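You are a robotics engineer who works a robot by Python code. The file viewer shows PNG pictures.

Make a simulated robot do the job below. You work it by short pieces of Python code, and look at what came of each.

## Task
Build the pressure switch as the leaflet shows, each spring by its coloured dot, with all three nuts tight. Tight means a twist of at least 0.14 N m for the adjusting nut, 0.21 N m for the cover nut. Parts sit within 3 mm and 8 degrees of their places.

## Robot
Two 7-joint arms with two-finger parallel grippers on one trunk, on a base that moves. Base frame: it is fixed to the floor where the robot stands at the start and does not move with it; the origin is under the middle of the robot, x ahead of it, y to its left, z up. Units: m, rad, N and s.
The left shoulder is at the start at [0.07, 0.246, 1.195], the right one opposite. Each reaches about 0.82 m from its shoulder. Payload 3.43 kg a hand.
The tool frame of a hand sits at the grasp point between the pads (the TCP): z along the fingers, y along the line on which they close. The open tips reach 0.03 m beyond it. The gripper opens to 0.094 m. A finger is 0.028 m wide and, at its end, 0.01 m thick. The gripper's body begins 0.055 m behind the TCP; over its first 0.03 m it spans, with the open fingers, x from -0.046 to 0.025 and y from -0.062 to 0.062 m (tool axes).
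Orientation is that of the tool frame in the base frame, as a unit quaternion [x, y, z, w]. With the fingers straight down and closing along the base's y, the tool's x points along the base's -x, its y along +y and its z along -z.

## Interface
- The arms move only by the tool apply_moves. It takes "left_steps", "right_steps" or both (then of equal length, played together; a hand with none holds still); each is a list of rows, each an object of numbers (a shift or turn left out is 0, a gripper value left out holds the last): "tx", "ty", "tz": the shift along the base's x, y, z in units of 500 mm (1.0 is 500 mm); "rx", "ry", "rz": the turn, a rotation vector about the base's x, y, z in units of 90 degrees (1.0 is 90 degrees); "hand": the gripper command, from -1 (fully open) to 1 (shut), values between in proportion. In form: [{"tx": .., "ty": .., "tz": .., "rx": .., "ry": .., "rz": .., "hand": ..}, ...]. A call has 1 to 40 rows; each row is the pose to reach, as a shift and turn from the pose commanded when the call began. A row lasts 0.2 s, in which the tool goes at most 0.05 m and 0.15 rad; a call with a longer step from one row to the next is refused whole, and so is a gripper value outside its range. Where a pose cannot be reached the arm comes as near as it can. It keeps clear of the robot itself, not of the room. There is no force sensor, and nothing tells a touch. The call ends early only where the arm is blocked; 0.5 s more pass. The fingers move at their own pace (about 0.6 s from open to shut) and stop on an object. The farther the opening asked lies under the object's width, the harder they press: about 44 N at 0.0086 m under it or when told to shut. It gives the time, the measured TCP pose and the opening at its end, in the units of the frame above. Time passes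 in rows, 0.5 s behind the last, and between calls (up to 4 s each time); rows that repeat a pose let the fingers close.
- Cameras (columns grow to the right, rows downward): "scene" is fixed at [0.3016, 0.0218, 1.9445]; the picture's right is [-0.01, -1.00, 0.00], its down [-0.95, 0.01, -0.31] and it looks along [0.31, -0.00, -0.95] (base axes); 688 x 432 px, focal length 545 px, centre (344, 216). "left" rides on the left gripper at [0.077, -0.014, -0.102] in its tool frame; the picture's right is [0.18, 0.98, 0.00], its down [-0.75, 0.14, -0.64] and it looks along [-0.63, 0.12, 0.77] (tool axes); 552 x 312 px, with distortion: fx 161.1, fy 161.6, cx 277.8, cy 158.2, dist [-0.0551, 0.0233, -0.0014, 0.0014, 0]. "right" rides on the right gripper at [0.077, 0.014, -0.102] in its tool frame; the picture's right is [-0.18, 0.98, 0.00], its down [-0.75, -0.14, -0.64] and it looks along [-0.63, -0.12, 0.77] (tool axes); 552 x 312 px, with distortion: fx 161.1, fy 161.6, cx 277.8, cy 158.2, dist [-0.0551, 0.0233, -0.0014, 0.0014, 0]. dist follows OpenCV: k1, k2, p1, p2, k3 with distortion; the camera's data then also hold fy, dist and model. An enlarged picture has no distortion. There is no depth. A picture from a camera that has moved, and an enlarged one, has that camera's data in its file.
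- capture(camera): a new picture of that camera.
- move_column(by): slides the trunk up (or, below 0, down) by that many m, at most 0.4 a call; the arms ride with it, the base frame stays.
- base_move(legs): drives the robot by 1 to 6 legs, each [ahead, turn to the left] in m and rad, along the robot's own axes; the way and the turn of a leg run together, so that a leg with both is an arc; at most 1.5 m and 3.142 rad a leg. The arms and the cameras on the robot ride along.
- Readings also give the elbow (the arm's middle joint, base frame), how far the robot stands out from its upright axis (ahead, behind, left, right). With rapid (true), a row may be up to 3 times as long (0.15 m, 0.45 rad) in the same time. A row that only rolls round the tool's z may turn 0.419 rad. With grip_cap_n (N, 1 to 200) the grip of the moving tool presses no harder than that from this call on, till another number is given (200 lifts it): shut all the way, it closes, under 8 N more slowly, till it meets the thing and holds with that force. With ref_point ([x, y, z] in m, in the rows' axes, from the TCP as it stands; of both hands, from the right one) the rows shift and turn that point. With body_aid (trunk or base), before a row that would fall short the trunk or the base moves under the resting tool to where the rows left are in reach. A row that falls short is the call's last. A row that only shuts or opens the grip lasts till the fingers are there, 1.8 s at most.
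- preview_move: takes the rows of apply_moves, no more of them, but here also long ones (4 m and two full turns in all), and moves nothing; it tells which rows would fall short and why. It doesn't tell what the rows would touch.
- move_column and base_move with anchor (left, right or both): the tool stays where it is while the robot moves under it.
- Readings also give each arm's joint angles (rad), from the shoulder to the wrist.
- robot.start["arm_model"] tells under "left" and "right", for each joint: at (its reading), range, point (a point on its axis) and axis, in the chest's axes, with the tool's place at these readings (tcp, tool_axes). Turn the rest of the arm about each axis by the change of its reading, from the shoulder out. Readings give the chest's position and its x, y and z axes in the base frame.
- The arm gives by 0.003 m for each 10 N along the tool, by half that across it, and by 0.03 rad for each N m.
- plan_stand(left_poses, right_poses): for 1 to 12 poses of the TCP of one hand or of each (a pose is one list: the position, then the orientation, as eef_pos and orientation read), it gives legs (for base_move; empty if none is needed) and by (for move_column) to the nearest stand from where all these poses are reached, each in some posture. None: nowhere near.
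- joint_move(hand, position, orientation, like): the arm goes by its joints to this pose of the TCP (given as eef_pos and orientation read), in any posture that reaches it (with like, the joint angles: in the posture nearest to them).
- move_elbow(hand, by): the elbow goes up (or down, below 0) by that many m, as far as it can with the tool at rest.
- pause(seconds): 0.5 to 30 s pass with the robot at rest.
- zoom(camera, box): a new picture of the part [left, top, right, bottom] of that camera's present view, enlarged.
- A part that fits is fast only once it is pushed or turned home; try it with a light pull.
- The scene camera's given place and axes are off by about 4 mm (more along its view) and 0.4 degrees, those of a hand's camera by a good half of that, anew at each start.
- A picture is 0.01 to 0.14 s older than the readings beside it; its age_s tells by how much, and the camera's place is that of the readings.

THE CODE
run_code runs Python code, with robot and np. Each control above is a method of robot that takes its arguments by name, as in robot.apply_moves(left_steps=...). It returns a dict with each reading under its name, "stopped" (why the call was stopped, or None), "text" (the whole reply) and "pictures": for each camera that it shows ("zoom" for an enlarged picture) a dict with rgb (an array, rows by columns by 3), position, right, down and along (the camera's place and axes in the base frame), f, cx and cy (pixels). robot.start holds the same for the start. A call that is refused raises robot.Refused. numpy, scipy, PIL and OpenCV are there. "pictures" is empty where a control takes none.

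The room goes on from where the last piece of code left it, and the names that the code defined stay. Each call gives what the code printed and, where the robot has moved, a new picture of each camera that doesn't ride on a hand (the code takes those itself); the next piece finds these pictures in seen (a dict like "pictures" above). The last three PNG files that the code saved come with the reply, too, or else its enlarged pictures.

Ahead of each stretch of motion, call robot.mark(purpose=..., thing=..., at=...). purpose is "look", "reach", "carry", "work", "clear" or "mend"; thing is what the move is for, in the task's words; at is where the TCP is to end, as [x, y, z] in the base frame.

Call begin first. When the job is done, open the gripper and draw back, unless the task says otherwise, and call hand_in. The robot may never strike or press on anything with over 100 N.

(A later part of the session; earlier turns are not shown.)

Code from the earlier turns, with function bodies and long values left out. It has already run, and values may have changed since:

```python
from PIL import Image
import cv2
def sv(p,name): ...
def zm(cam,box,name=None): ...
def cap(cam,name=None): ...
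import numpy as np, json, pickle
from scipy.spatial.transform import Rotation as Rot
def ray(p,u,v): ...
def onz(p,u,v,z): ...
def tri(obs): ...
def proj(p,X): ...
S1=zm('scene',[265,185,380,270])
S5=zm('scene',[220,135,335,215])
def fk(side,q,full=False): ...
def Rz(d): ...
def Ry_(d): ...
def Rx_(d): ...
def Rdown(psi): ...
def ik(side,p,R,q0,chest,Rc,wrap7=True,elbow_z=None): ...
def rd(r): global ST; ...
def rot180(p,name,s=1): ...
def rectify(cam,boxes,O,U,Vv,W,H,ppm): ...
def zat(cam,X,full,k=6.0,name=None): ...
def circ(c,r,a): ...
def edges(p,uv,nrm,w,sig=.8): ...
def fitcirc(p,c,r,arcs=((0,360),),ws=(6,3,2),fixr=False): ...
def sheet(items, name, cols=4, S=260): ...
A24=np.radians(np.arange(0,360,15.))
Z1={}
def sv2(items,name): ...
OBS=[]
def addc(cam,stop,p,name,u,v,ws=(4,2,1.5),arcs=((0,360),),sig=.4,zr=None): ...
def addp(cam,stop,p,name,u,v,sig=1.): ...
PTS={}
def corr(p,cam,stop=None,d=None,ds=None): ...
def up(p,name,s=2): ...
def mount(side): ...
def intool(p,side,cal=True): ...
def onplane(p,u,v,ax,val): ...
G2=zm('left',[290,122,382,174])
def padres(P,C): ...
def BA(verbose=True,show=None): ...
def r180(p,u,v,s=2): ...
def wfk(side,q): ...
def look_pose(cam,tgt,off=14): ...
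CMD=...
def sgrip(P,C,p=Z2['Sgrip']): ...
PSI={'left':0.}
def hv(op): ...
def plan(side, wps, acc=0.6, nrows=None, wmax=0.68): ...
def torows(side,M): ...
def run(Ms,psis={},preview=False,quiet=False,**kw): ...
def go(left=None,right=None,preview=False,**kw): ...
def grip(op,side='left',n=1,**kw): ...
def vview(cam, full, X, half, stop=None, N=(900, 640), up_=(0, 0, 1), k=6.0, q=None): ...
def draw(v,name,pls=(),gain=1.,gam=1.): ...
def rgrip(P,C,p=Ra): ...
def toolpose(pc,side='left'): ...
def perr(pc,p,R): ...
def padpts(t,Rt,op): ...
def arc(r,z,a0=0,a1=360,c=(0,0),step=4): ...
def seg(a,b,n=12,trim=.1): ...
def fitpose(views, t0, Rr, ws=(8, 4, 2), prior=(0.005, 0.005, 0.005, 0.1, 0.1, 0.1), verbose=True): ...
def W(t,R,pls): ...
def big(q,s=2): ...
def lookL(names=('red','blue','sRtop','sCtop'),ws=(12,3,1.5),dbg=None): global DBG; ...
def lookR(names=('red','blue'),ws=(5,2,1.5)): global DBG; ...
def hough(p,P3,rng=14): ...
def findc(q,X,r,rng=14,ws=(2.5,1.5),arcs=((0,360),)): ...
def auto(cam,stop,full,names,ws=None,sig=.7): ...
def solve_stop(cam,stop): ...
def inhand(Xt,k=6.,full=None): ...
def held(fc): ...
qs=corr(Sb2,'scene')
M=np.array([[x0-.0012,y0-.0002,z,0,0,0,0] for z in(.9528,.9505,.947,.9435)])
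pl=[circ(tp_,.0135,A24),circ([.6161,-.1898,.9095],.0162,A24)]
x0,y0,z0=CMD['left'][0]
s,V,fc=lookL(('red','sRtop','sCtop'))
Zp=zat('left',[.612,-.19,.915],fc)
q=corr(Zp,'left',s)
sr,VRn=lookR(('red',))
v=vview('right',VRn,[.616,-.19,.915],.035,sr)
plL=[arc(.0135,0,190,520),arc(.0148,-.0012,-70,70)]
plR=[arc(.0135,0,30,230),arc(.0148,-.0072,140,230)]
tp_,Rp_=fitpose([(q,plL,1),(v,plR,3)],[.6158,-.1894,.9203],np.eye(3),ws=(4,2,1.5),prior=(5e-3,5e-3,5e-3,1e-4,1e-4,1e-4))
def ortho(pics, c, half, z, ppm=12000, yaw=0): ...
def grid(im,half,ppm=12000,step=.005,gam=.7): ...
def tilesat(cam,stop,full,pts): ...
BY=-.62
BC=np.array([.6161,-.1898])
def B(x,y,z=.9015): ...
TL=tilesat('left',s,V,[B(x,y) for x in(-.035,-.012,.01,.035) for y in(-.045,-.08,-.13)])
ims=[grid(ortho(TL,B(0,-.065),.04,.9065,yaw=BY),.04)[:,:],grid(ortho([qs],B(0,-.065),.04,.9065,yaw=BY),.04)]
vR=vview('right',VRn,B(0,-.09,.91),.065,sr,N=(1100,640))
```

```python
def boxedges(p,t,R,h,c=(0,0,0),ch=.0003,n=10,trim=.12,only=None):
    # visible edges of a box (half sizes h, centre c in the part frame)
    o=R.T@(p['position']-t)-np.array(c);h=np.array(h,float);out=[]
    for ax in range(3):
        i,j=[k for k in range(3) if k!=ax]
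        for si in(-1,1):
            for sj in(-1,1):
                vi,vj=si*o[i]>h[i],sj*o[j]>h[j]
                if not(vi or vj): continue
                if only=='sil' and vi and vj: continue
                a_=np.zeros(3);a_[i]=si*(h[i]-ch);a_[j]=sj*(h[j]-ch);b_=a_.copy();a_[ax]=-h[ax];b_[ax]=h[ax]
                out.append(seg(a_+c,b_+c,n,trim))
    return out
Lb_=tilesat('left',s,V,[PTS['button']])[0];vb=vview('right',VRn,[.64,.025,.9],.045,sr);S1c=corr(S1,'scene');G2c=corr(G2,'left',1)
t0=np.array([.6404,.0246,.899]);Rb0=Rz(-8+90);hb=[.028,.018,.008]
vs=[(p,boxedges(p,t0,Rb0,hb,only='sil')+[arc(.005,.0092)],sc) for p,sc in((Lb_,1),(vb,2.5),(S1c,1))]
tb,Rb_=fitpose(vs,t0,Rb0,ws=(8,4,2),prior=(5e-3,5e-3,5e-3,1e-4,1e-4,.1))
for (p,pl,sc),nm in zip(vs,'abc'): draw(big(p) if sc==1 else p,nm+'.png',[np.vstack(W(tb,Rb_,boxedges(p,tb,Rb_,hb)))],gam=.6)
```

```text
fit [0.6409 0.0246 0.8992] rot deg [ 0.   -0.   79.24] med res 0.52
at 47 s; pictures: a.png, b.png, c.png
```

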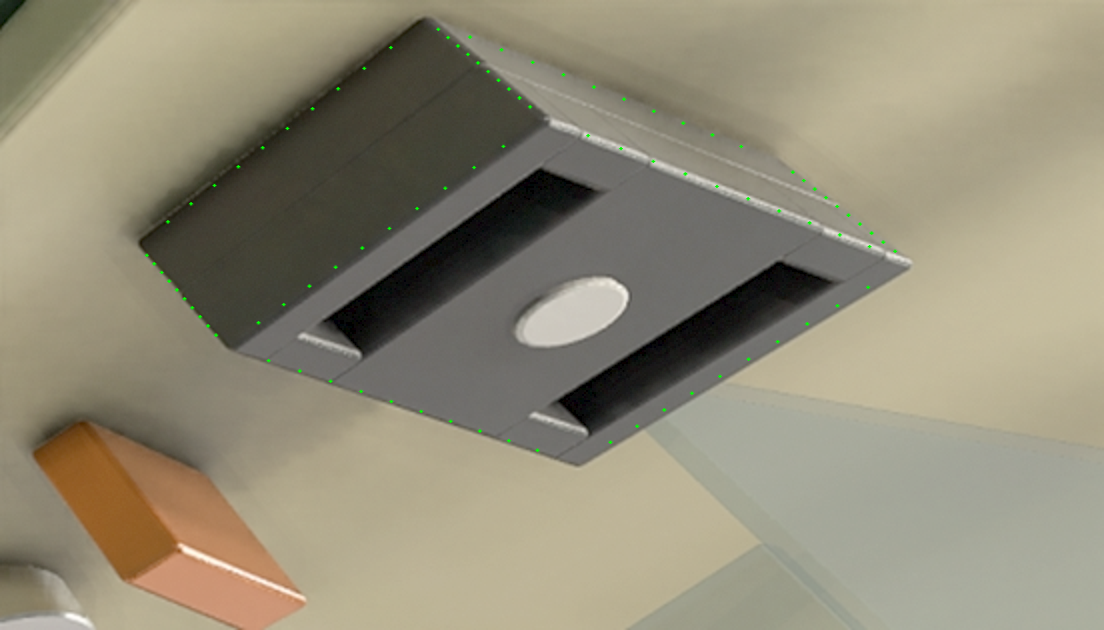

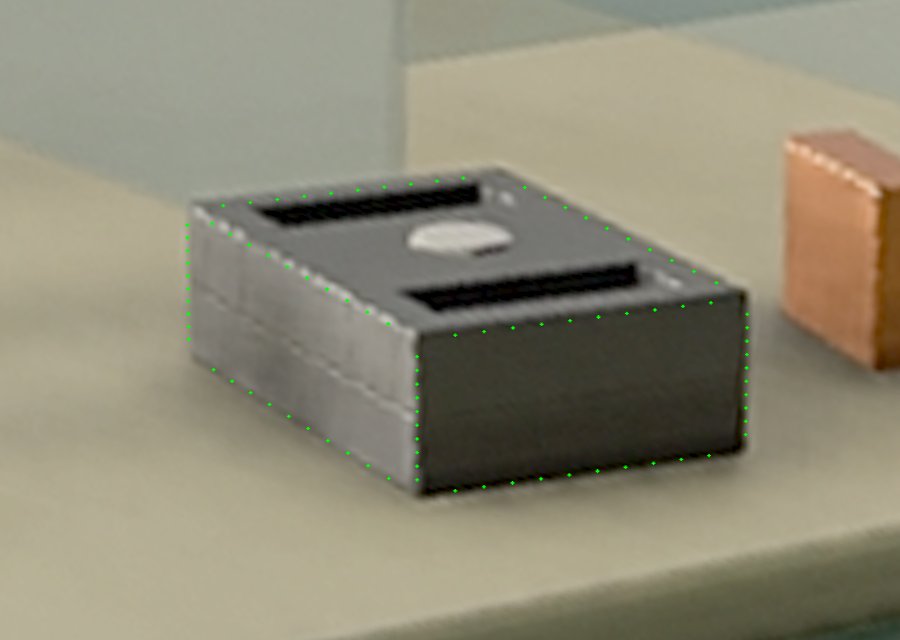

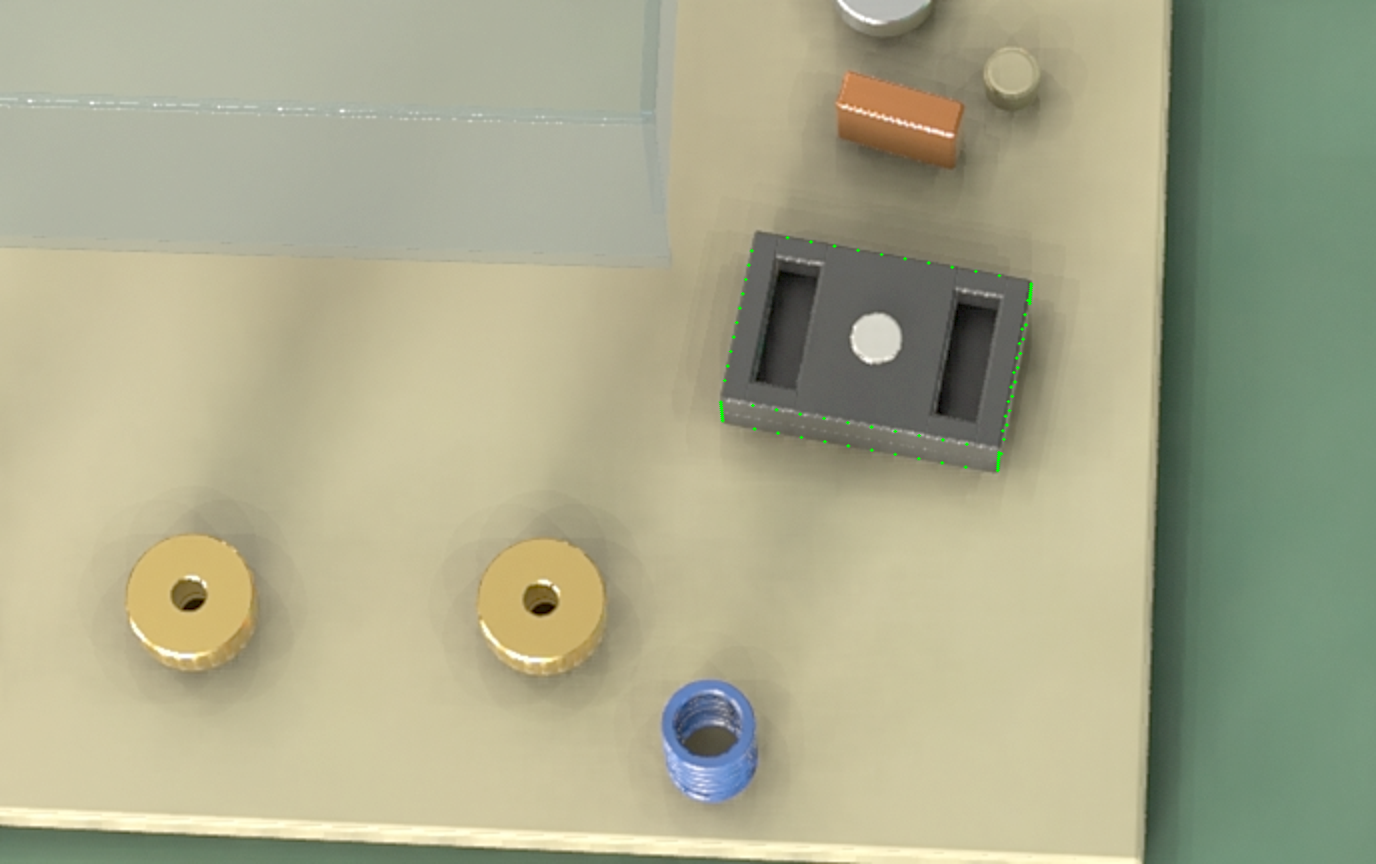

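```python
tg,Rg=toolpose(fc)
vg=vview('right',VRn,tg+[0,0,.05],.1,sr,N=(1000,900))
def boxw(t,R,lo,hi):
    lo,hi=np.array(lo),np.array(hi);out=[]
    for ax in range(3):
        i,j=[k for k in range(3) if k!=ax]
        for a_ in(lo[i],hi[i]):
            for b_ in(lo[j],hi[j]):
                P=np.zeros((2,3));P[:,i]=a_;P[:,j]=b_;P[:,ax]=lo[ax],hi[ax];out.append(seg(P[0],P[1],25,0))
    return t+np.vstack(out)@R.T
draw(vg,'a.png',[boxw(tg,Rg,(-.046,-.062,-.085),(.025,.062,-.055))],gam=.6)
S5c=corr(S5,'scene');Lc=corr(Z1['Lcov'],'left',1)
print(tri([(S5c,577,411),(Lc,29,100)]),onz(S5c,577,411,.891),onz(S1c,334,132,.891))
print(tri([(S5c,568,335),(Lc,104,190)]),tri([(S5c,90,320),(Lc,523,99)]),tri([(S5c,133,398),(Lc,370,17)]))
```

```text
(array([0.6619, 0.0663, 0.8897]), array([0.0004, 0.0004])) [0.6617 0.0659 0.891 ] [0.662  0.0662 0.891 ]
(array([0.6612, 0.0661, 0.974 ]), array([0.0001, 0.0001])) (array([0.6666, 0.2334, 0.9751]), array([0.0001, 0.0001])) (array([0.6664, 0.2333, 0.8924]), array([0.0001, 0.0001]))
at 47 s; pictures: a.png
```

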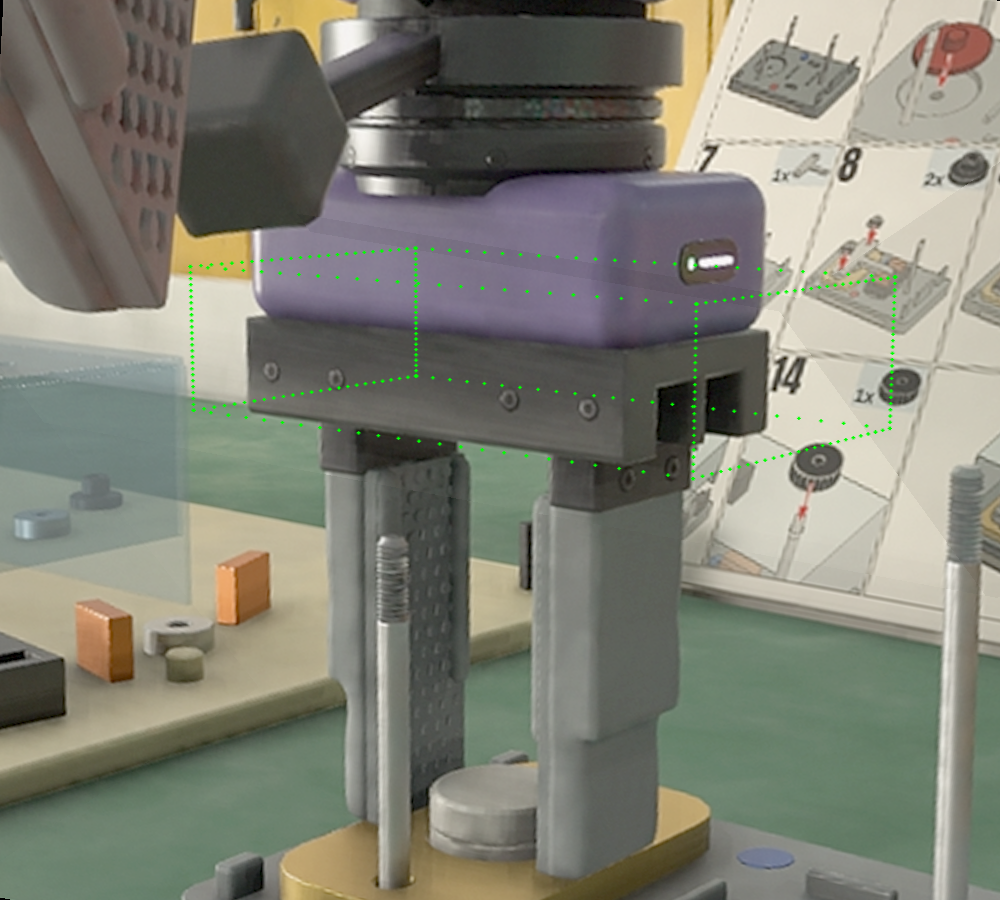

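```python
robot.mark(purpose='reach',thing='contact block (black)',at=[0.633,0.026,0.928])
x0,y0,_=CMD['left'][0];wv=Rz(-10.8)[:,0]
ph=tb-.011*wv
wp=[dict(p=[x0,y0,1.025],b=.02),dict(p=[ph[0],ph[1],1.025],b=.04,psi=-10.8,op=.066),dict(p=[ph[0],ph[1],.945],v=.12)]
r=go(wp)
s,V,fc=lookL(('button','nutA','nutB','wash1'),dbg='c.png');tg,Rg=toolpose(fc)
Zb=zat('left',[.641,.0246,.905],fc,k=4);q=corr(Zb,'left',s)
def slots(z=.008): 
    return [seg((sx*.018+a_,-.0125,z),(sx*.018+a_,.0125,z)) for sx in(-1,1) for a_ in(-.0045,.0045)]+[seg((sx*.018-.0045,b_,z),(sx*.018+.0045,b_,z),6,.2) for sx in(-1,1) for b_ in(-.0125,.0125)]
tb,Rb_=fitpose([(q,boxedges(q,tb,Rb_,hb,only='sil')+[arc(.005,.0092)],1)],tb,Rb_,ws=(4,2),prior=(5e-3,5e-3,2e-4,1e-4,1e-4,.1))
draw(big(q),'a.png',[np.vstack(W(tb,Rb_,boxedges(q,tb,Rb_,hb))),np.vstack(W(tb,Rb_,slots()))],gam=.6)
print('block in tool',Rg.T@(tb-tg),'corner in tool',Rg.T@(np.array([.6617,.066,.9])-tg))
```

```text
left 11 rows cmd [0.6301 0.0266 0.945 ] psi -10.8 err mm [-0.7  0.1 -2.3] mrad [ 2.2  1.8 -1.9] open 0.0655 q [1.943, 1.321, 0.988, 2.135, -1.138, -1.595, 1.606]
["left joints allow a turn about the tool's z of: [4.538, -1.396]"]
stop 24 [ 0.17 -0.33  0.06  0.17  0.11  0.1 ] ['button', 'nutA', 'nutB', 'wash1'] res [-0.8 -0.3 -0.   0.4  0.1 -0.1  0.6 -0.1]
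tool err (array([ 0.8 ,  0.25, -0.83]), array([ 0.4,  3.8, -1.6])) tool [0.6309 0.0269 0.9442]
fit [0.6403 0.0248 0.8998] rot deg [-0.   -0.   79.08] med res 0.33
block in tool [-0.0099 -0.0003  0.0443] corner in tool [-0.0231  0.0443  0.0441]
at 49 s; pictures: scene, c.png, a.png
```

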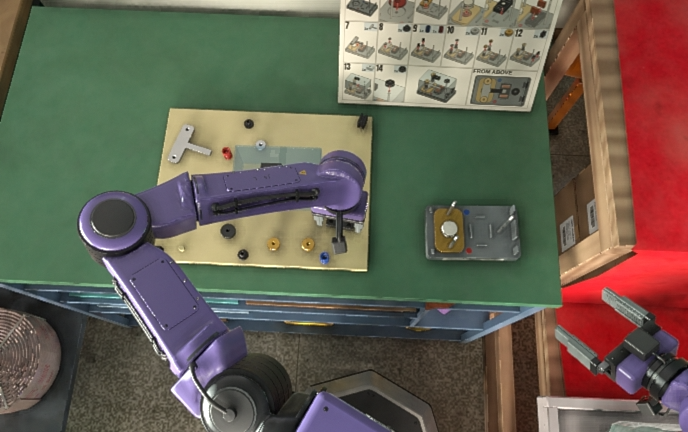

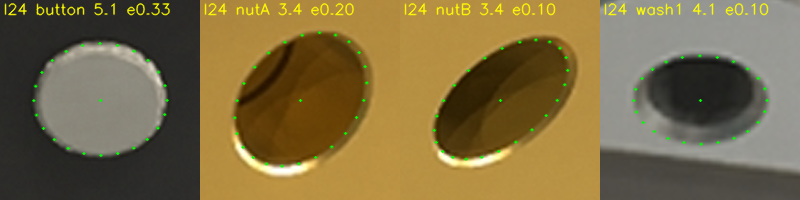

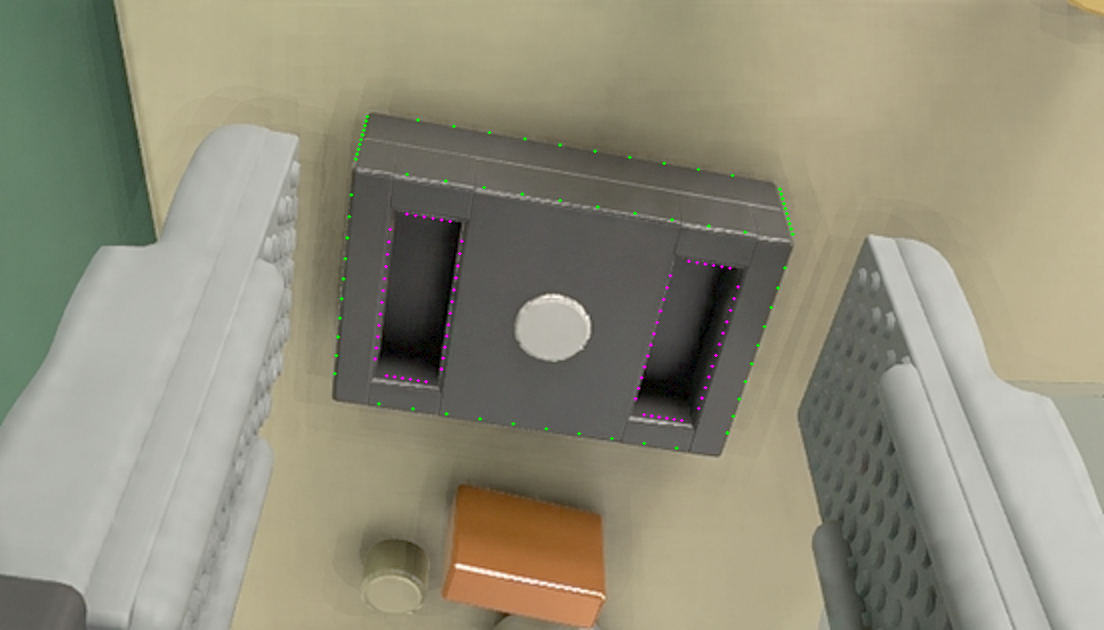

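```python
Z24={'con2':corr(zat('left',[.689,.02,.9],fc),'left',s),'blue':corr(zat('left',[.562,.058,.905],fc),'left',s)}
x0,y0,_=CMD['left'][0];pn=np.array([x0,y0,0])+.002*wv
r=go([dict(p=[pn[0],pn[1]-.0003,.9285],v=.06)])
r=grip(0.,grip_cap_n=30)
s,V,fc=lookL(('nutA','nutB','wash1'));tg,Rg=toolpose(fc)
Zb=zat('left',[.641,.0246,.905],fc,k=4);q=corr(Zb,'left',s)
def blockedges(q,t,R):
    o=R.T@(q['position']-t);sy=np.sign(o[1])
    return [seg((-.024,sy*.0178,-.0078),(.024,sy*.0178,-.0078),20),seg((-.024,-sy*.0178,.0078),(.024,-sy*.0178,.0078),20),arc(.005,.0088),seg((-.0278,-.016,.0078),(-.0278,.016,.0078)),seg((.0278,-.016,.0078),(.0278,.016,.0078))]
tb,Rb_=fitpose([(q,blockedges(q,tb,Rb_),1)],[tb[0],tb[1],.8993],Rb_,ws=(5,3,1.5),prior=(5e-3,5e-3,2e-4,1e-4,1e-4,.1))
HOLD=(Rg.T@(tb-tg),Rg.T@Rb_);print(HOLD)
draw(big(q),'a.png',[np.vstack(W(tb,Rb_,blockedges(q,tb,Rb_)))],gam=.6)
```

```text
left 2 rows cmd [0.632  0.026  0.9285] psi -10.8 err mm [ 0.6 -0.5 -1.5] mrad [ 2.2  1.8 -1.9] open 0.0655 q [1.911, 1.299, 0.97, 2.112, -1.183, -1.539, 1.587]
["left joints allow a turn about the tool's z of: [4.538, -1.396]"]
left 1 rows cmd [0.632  0.026  0.9285] psi -10.8 err mm [ 0.6 -0.7 -1.5] mrad [ 2.  -0.2 -1.9] open 0.0553 q [1.911, 1.299, 0.97, 2.112, -1.183, -1.536, 1.585]
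["left joints allow a turn about the tool's z of: [4.538, -1.396]"]
stop 25 [ 0.66 -0.25 -0.19 -0.32 -0.6   0.98] ['nutA', 'nutB', 'wash1'] res [-0.6 -0.3 -0.1 -0.   1.1  0.7]
tool err (array([ 1.24, -0.19, -1.12]), array([ 0.4,  1. , -0. ])) tool [0.6333 0.0258 0.9274]
fit [0.6404 0.0241 0.8999] rot deg [-0.   -0.   79.24] med res 0.26
(array([-0.0073, -0.0003,  0.0274]), array([[ 0.0008,  1.    ,  0.001 ],
       [ 1.    , -0.0008,  0.0002],
       [ 0.0002,  0.001 , -1.    ]]))
at 51 s; pictures: scene, a.png
```

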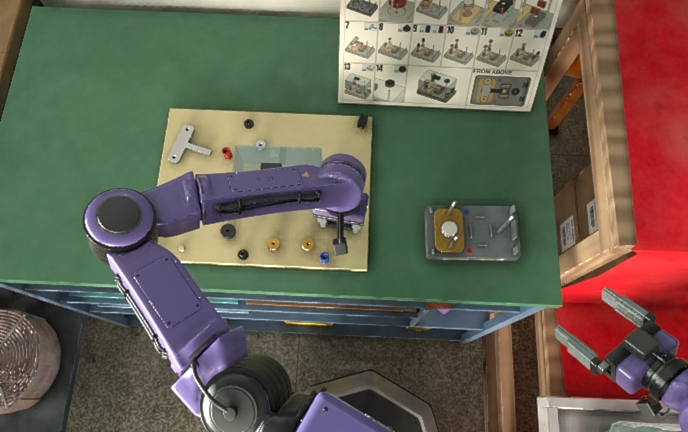

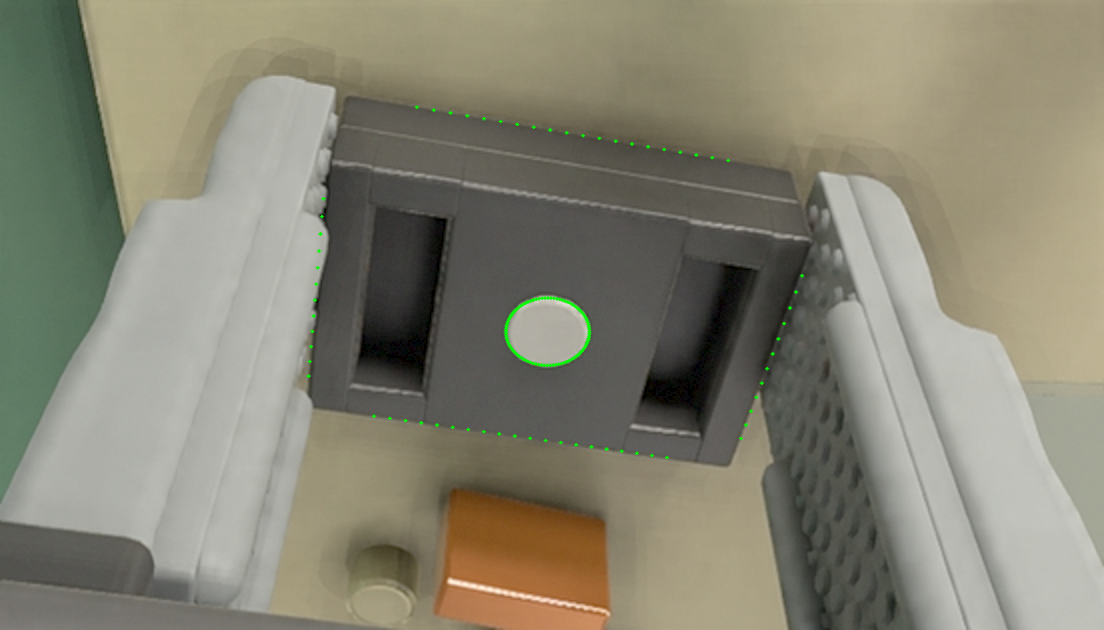

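```python
robot.mark(purpose='carry',thing='contact block (black)',at=[0.6158,-0.2465,0.937])
x0,y0,_=CMD['left'][0]
tgt=B(-.00005,-.064,0);pt=tgt-Rdown(-90.62)@HOLD[0];print(pt)
wp=[dict(p=[x0,y0,1.04],b=.025),dict(p=[pt[0]-.0005,pt[1]+.001,1.04],b=.03,psi=-90.62),dict(p=[pt[0]-.0005,pt[1]+.001,.948],v=.12)]
r=go(wp)
s,V,fc=lookL(('red','blue','sRtop','sBtop'),dbg='c.png');tg,Rg=toolpose(fc);sv(V,'l.png')
sr,VRn=lookR(('red',))
vg=vview('right',VRn,tg+[0,-.01,.02],.09,sr,N=(1000,900));draw(vg,'a.png',gam=.6)
```

```text
[ 0.6157 -0.2465  0.0274]
left 17 rows cmd [ 0.6152 -0.2455  0.948 ] psi -90.62 err mm [-0.1  0.1 -1.5] mrad [-1.4  4.3 -0.5] open 0.0553 q [1.588, 0.417, 1.382, 1.461, -1.03, -1.665, 0.49]
["left joints allow a turn about the tool's z of: [3.665, -3.491]"]
stop 26 [-0.2  -1.53  1.18 -1.37  0.05  0.5 ] ['red', 'blue', 'sRtop', 'sBtop'] res [ 1.1  0.7 -2.   1.  -0.6  0.2  0.7 -1.2]
tool err (array([ 0.18, -0.24,  0.33]), array([-0.2,  3.7,  3.1])) tool [ 0.6154 -0.2457  0.9483]
R stop [ 0.04 -0.37 -0.64 -0.15  0.41 -1.43] [-0.  -0.3]
at 55 s; pictures: scene, c.png, l.png, a.png
```

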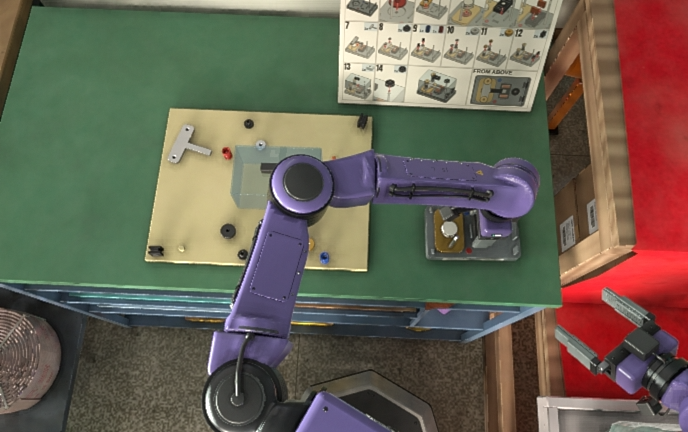

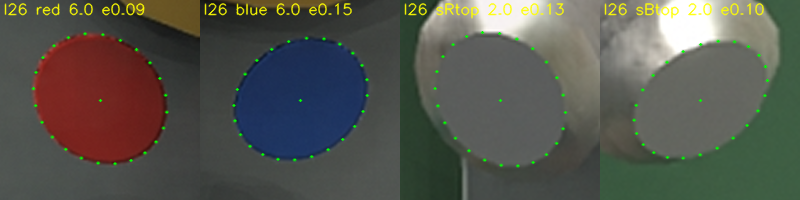

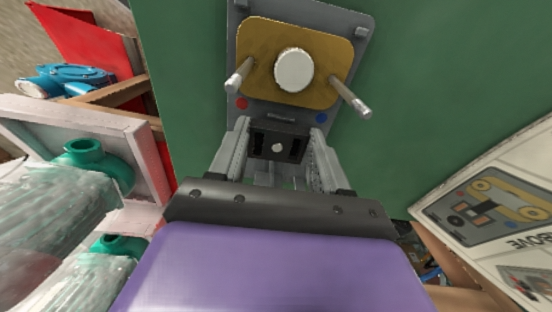

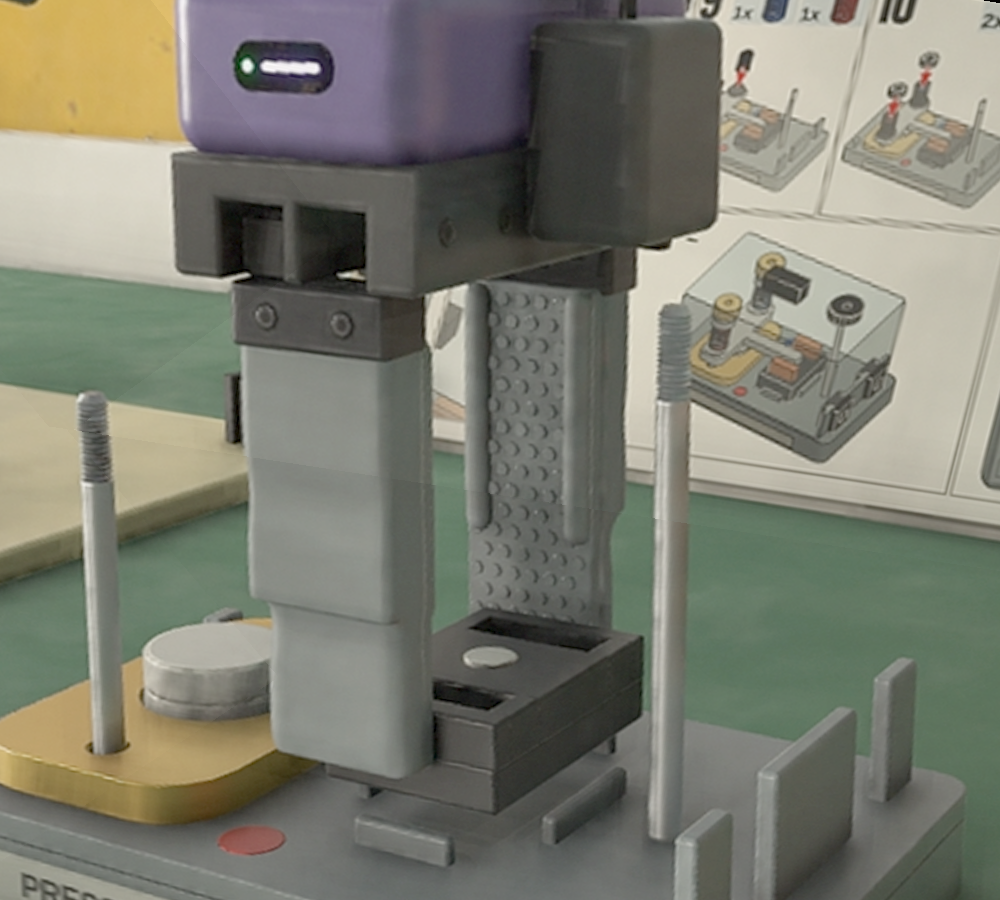

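```python
OBS[:]=[o for o in OBS if not(o['cam']=='right' and isinstance(o['stop'],int) and o['stop']>100)]
for o in OBS:
    if o['name'] in('fl_h1',) and o['stop']==11: o['sig']=4.
    if o['name']=='piston': o['sig']=4.
BA(show=['red','blue','port','sRtop','sBtop','sCtop','pad','button'])
fc=corr(V,'left',s);tg,Rg=toolpose(fc);print('tool',tg,perr(fc,*CMD['left']));tb,Rb_=held(fc);print('block',tb,np.degrees(Rot.from_matrix(Rb_).as_rotvec()))
sr,VRn=lookR(('red',))
vg=vview('right',VRn,[.615,-.28,1.01],.04,sr);draw(vg,'a.png',[boxw(tg,Rg,(-.046,-.015,-.1),(-.025,.015,-.061)),circ(PTS['sCtop'],.0019,A24)],gam=.6)
Zb=zat('left',[.615,-.245,.915],fc,k=4);q=corr(Zb,'left',s)
vb=vview('right',VRn,[.615,-.254,.915],.045,sr)
plR=[seg((-.0278,-.0178,-.007),(-.0278,-.0178,.007)),seg((.0278,-.0178,-.007),(.0278,-.0178,.007)),seg((-.026,-.0178,-.0078),(.026,-.0178,-.0078),20),seg((-.0278,-.017,-.0078),(-.0278,-.007,-.0078)),arc(.005,.0088),seg((.0278,-.017,.0078),(.0278,-.008,.0078))]
tb2,Rb2_=fitpose([(q,blockedges(q,tb,Rb_),1),(vb,plR,2.5)],tb,Rb_,ws=(4,2,1.5),prior=(5e-3,5e-3,5e-3,.02,.02,.1))
draw(big(q),'b.png',[np.vstack(W(tb2,Rb2_,blockedges(q,tb2,Rb2_))),np.vstack([seg(B(-.0138,-.0447,.9063),B(.0138,-.0447,.9063),20,0),seg(B(-.0138,-.0422,.9063),B(.0138,-.0422,.9063),20,0)])],gam=.6);draw(vb,'c.png',[np.vstack(W(tb2,Rb2_,plR))],gam=.6)
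```

```text
rms px 0.52 chi2/n 0.63 extra max 1.9
scene [-1.5   2.1   4.26  3.76  2.33 -5.9 ] sd [1.73 1.94 0.74 1.77 1.55 0.54]
left [-1.76 -2.11 -5.06  0.07  2.56 -2.24] sd [0.12 0.36 0.46 0.9  0.67 0.59]
right [ 1.06 -0.12  0.58 -1.05  2.17  0.04] sd [0.51 0.77 0.61 1.15 0.95 0.85]
('left', 23) [ 0.09 -0.44  1.06 -0.05  0.04 -0.35]
('left', 24) [ 0.1  -0.29  0.14  0.15  0.26 -0.39]
('left', 25) [ 0.55 -0.25 -0.1  -0.27 -0.4   0.3 ]
('left', 26) [ 0.14 -1.23  0.88 -0.96 -0.32 -0.12]
blue [ 0.6563 -0.2285  0.9014] [0.28 0.15 0.56]
button [0.6412 0.0249 0.9081] [0.25 0.17 0.56]
port [ 0.6166 -0.19    0.8965] [0.25 0.15 0.56]
red [ 0.5762 -0.2276  0.9014] [0.23 0.15 0.56]
sBtop [ 0.6507 -0.1903  0.9776] [0.29 0.17 0.55]
sCtop [ 0.6156 -0.2903  0.9974] [0.33 0.27 0.57]
sRtop [ 0.5826 -0.1896  0.9775] [0.24 0.14 0.55]
pad [0.0138 0.0009 0.0292] [0.1  0.1  0.52]
tool [ 0.6157 -0.2454  0.948 ] (array([0.53, 0.07, 0.04]), array([0.3, 3.3, 2.5]))
block [ 0.6153 -0.2527  0.9206] [-0.0463  0.2    -0.4287]
R stop [ 0.09 -0.57 -0.82 -0.37  0.52 -1.51] [-0.  -0.3]
fit [ 0.6155 -0.2535  0.9199] rot deg [-0.46 -0.23 -0.87] med res 0.49
at 55 s; pictures: a.png, b.png, c.png
```

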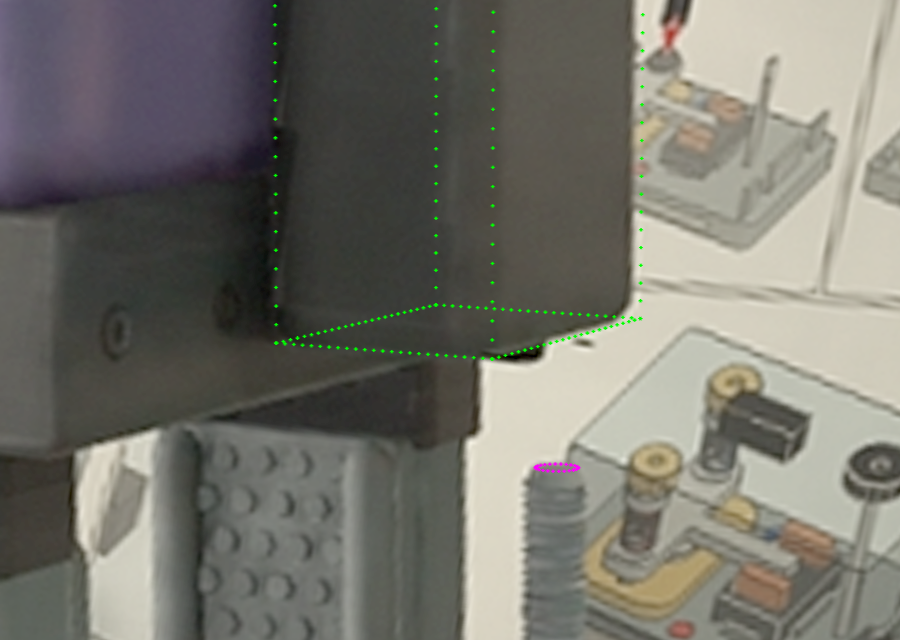

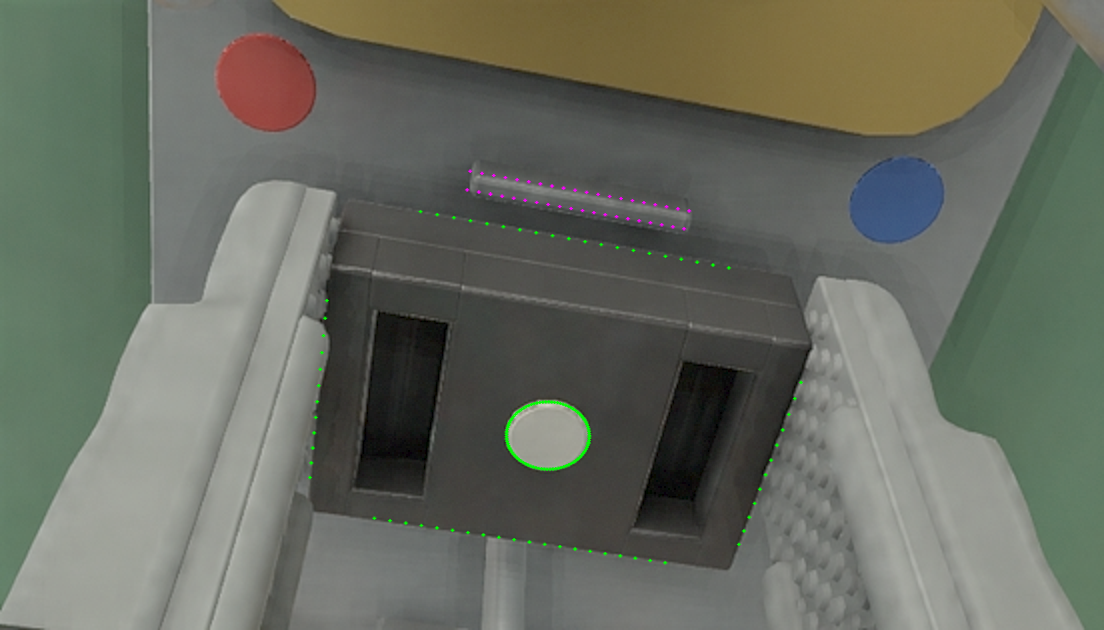

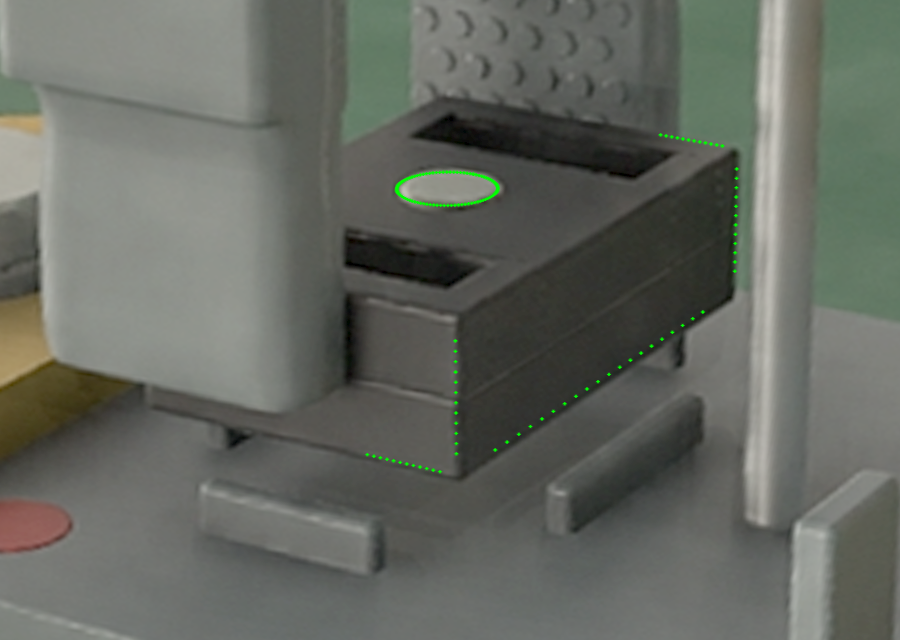

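```python
BC=(PTS['sRtop']+PTS['sBtop'])[:2]/2;BY=-.6;ZB=.9012
HOLD=(Rg.T@(tb2-tg),Rg.T@Rb2_)
x0,y0,z0=CMD['left'][0]
M=np.array([[x0+.0003,y0-.0004,z,0,0,np.radians(.2),0] for z in(.9455,.943,.9407,.939)]);r=run({'left':M},{'left':PSI['left']+.2})
s,V,fc=lookL(('red','blue','sRtop','sBtop'));tb,Rb_=held(fc);print('block',tb,np.degrees(Rot.from_matrix(Rb_).as_rotvec()),'target',B(0,-.064,ZB+.008))
sr,VRn=lookR(('red',));vb=vview('right',VRn,[.615,-.254,.912],.045,sr);draw(vb,'a.png',[np.vstack(W(tb,Rb_,plR))],gam=.6)
```

```text
left 4 rows cmd [ 0.6155 -0.2459  0.939 ] psi -90.42 err mm [0.2 0.9 2.1] mrad [-2.8  2.8 -4. ] open 0.0553 q [1.578, 0.412, 1.375, 1.45, -1.042, -1.649, 0.48]
["left joints allow a turn about the tool's z of: [3.665, -3.491]"]
stop 27 [-0.28 -0.92 -0.32 -0.72 -0.03  0.63] ['red', 'blue', 'sRtop', 'sBtop'] res [ 0.6  0.8 -0.4  0.1 -0.2  0.1 -0.  -0.6]
tool err (array([ 0.64, -0.29,  2.55]), array([-1. ,  3.3, -1.5])) tool [ 0.6162 -0.2462  0.9415]
block [ 0.6159 -0.2543  0.9134] [-0.531  -0.2281 -0.8967] target [ 0.616  -0.2539  0.9092]
R stop [ 0.11 -0.66 -0.92 -0.5   0.57 -1.58] [-0.1 -0.3]
at 56 s; pictures: scene, a.png
```

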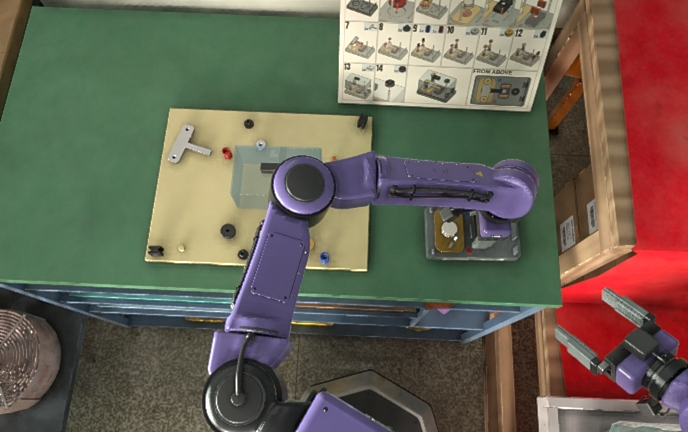

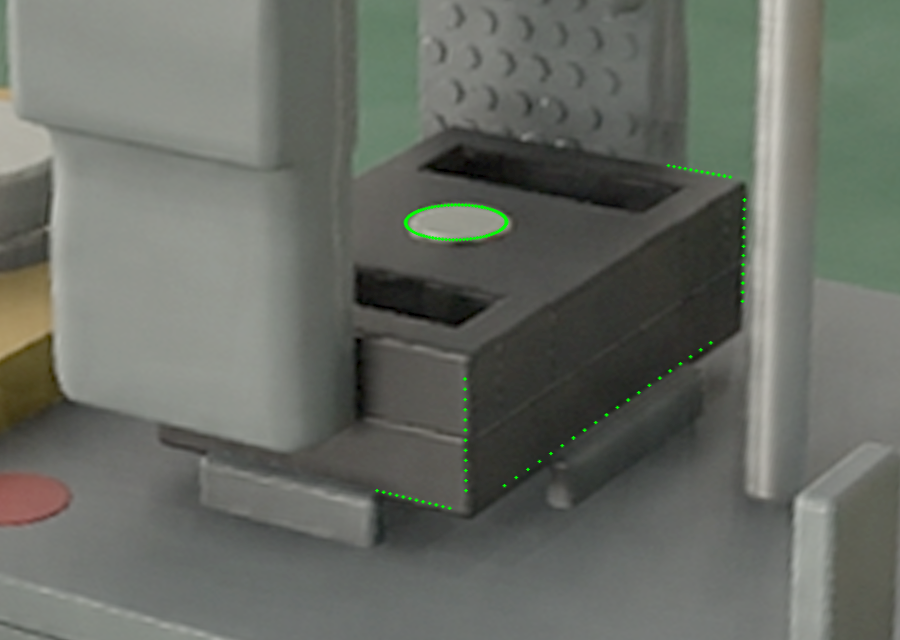

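```python
Zb=zat('left',[.615,-.243,.912],fc,k=4);q=corr(Zb,'left',s)
tb2,Rb2_=fitpose([(q,blockedges(q,tb,Rb_),1),(vb,plR,2.5)],tb,Rb_,ws=(4,2,1.5),prior=(5e-3,5e-3,5e-3,.02,.02,.1))
for sx in(-1,1):
    for sy in(-1,1): print(sx,sy,Rz(-BY)@(tb2+Rb2_@[sx*.028,sy*.018,-.008]-B(0,-.064,ZB))*1e3)
im=grid(ortho([corr(zat('left',B(0,-.045,.906),fc),'left',s)],B(0,-.045),.02,.9062,ppm=24000,yaw=BY),.02,24000,.0025,gam=.5);Image.fromarray(im).save('a.png')
ribs=[seg(B(-.0138,-.064+sy*.0184,.9056),B(.0138,-.064+sy*.0184,.9056),20,0) for sy in(-1,1)]+[seg(B(sx*.0284,-.064-.0095,.9056),B(sx*.0284,-.064+.0095,.9056),20,0) for sx in(-1,1)]
draw(vb,'b.png',[np.vstack(ribs),np.vstack([seg(B(-.0138,-.064-.0209,z),B(.0138,-.064-.0209,z),20,0) for z in(ZB,.9056)]+[seg(B(-.0309,-.064-.0095,z),B(-.0309,-.064+.0095,z),20,0) for z in(ZB,.9056)])],gam=.5)
```

```text
fit [ 0.6159 -0.2544  0.9133] rot deg [-0.27 -0.14 -0.86] med res 0.37
-1 -1 [-28.0855 -18.3664   4.0859]
-1 1 [-27.9243  17.6329   3.9186]
1 -1 [ 27.9138 -18.6165   4.2285]
1 1 [28.075  17.3828  4.0612]
at 56 s; pictures: a.png, b.png
```

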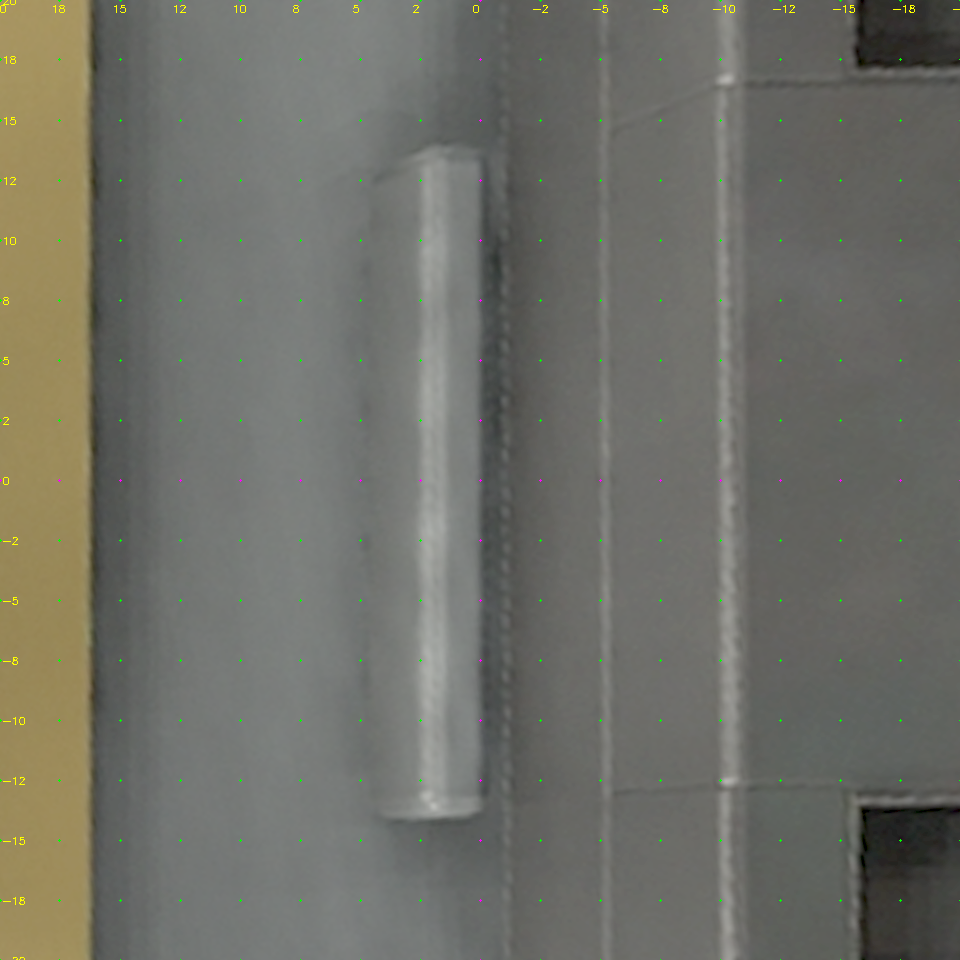

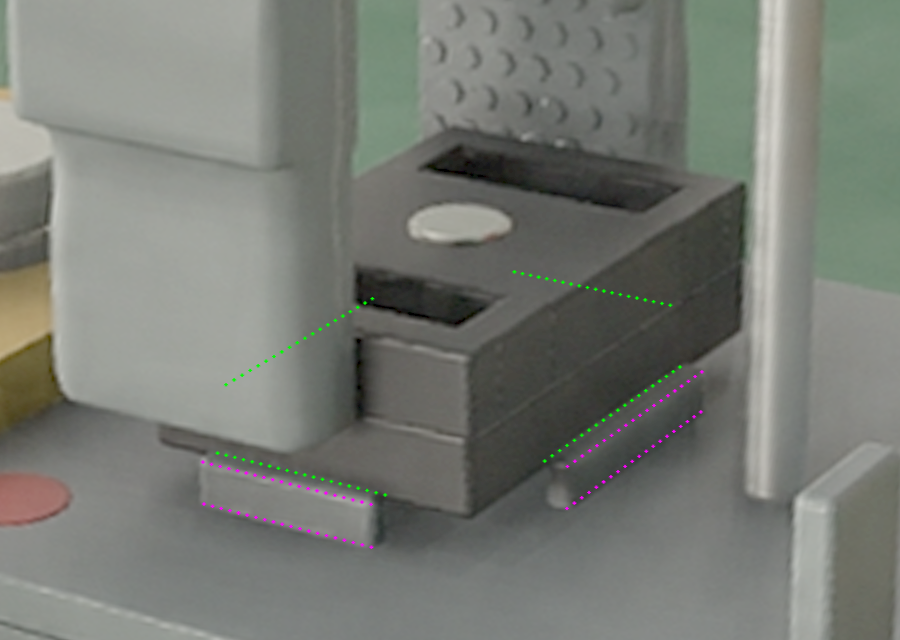

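```python
x0,y0,z0=CMD['left'][0]
M=np.array([[x0,y0+dy,z,0,0,np.radians(.15),0] for dy,z in((.0007,.9418),(.0009,.9412),(.0009,.9388))]);r=run({'left':M},{'left':PSI['left']+.15})
s,V,fc=lookL(('red','blue','sRtop','sBtop'));tb,Rb_=held(fc);print('block',tb,np.degrees(Rot.from_matrix(Rb_).as_rotvec()),'target',B(0,-.0635,ZB+.008))
sr,VRn=lookR(('red',));vb=vview('right',VRn,[.615,-.254,.912],.045,sr);draw(vb,'a.png',[np.vstack(W(tb,Rb_,plR))],gam=.6)
```

```text
left 3 rows cmd [ 0.6155 -0.245   0.9388] psi -90.27 err mm [-0.9  0.3  0.5] mrad [-2.8  2.8 -6.6] open 0.0553 q [1.578, 0.414, 1.37, 1.454, -1.047, -1.642, 0.478]
["left joints allow a turn about the tool's z of: [3.665, -3.491]"]
stop 28 [ 0.35 -0.09  0.16  0.06  0.09  0.45] ['red', 'blue', 'sRtop', 'sBtop'] res [ 0.2  0.1 -0.1 -0.1 -0.2  0.5  0.2 -0.5]
tool err (array([ 0.61, -0.46,  0.82]), array([-2.2,  1.8, -4.5])) tool [ 0.6161 -0.2454  0.9396]
block [ 0.6159 -0.2536  0.9115] [-0.6023 -0.3153 -0.9218] target [ 0.616  -0.2534  0.9092]
R stop [ 0.11 -0.66 -0.92 -0.49  0.58 -1.58] [-0.1 -0.3]
at 57 s; pictures: scene, a.png
```

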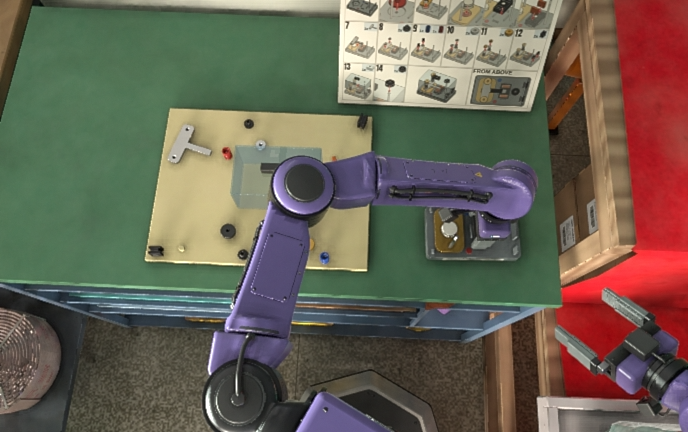

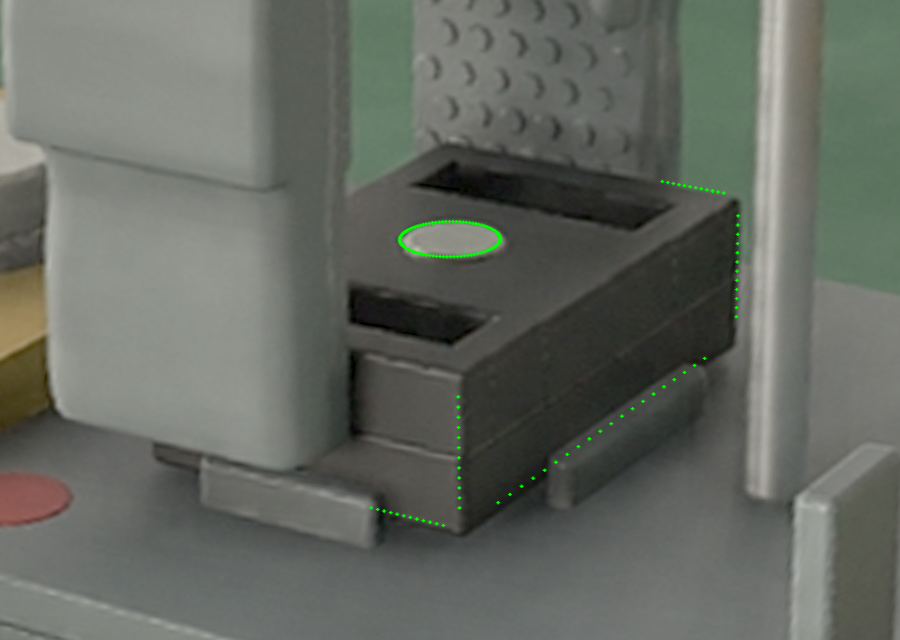

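```python
robot.mark(purpose='clear',thing='contact block (black)',at=[0.6155,-0.245,1.03])
r=grip(.063)
s,V,fc=lookL(('red','blue','sRtop','sBtop'))
sr,VRn=lookR(('red',));vb=vview('right',VRn,[.615,-.254,.912],.045,sr)
Zb=zat('left',[.615,-.25,.912],fc,k=4);q=corr(Zb,'left',s)
plR2=[seg((-.0278,-.0178,-.007),(-.0278,-.0178,.007)),seg((.0278,-.0178,-.002),(.0278,-.0178,.007)),seg((-.026,-.0178,.0078),(.026,-.0178,.0078),20),seg((-.0278,-.017,-.0078),(-.0278,-.011,-.0078)),arc(.005,.0088),seg((.0278,-.017,.0078),(.0278,-.008,.0078))]
tb,Rb_=fitpose([(q,blockedges(q,tb,Rb_)[1:],1),(vb,plR2,2.5)],B(0,-.0635,ZB+.0085),Rz(-.8),ws=(6,3,1.5),prior=(5e-3,5e-3,5e-3,.02,.02,.1))
draw(vb,'a.png',[np.vstack(W(tb,Rb_,plR2))],gam=.6);draw(big(q),'b.png',[np.vstack(W(tb,Rb_,blockedges(q,tb,Rb_)))],gam=.6)
```

```text
left 1 rows cmd [ 0.6155 -0.245   0.9388] psi -90.27 err mm [ 0.4  1.1 -1.5] mrad [-2.8  2.8  3.3] open 0.0633 q [1.576, 0.414, 1.368, 1.452, -1.047, -1.639, 0.485]
["left joints allow a turn about the tool's z of: [3.665, -3.491]"]
stop 29 [ 1.24  0.03 -0.1  -0.48  0.02  0.49] ['red', 'blue', 'sRtop', 'sBtop'] res [ 0.5  0.4 -0.2  0.2 -0.2  0.4  0.2 -0.8]
tool err (array([ 0.91, -0.57, -0.68]), array([-1.2,  2.6,  4.6])) tool [ 0.6164 -0.2456  0.9381]
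R stop [ 0.03 -0.57 -0.94 -0.44  0.65 -1.47] [-0.  -0.3]
fit [ 0.6159 -0.2537  0.9116] rot deg [-0.71 -0.27 -0.85] med res 0.30
at 58 s; pictures: scene, a.png, b.png
```

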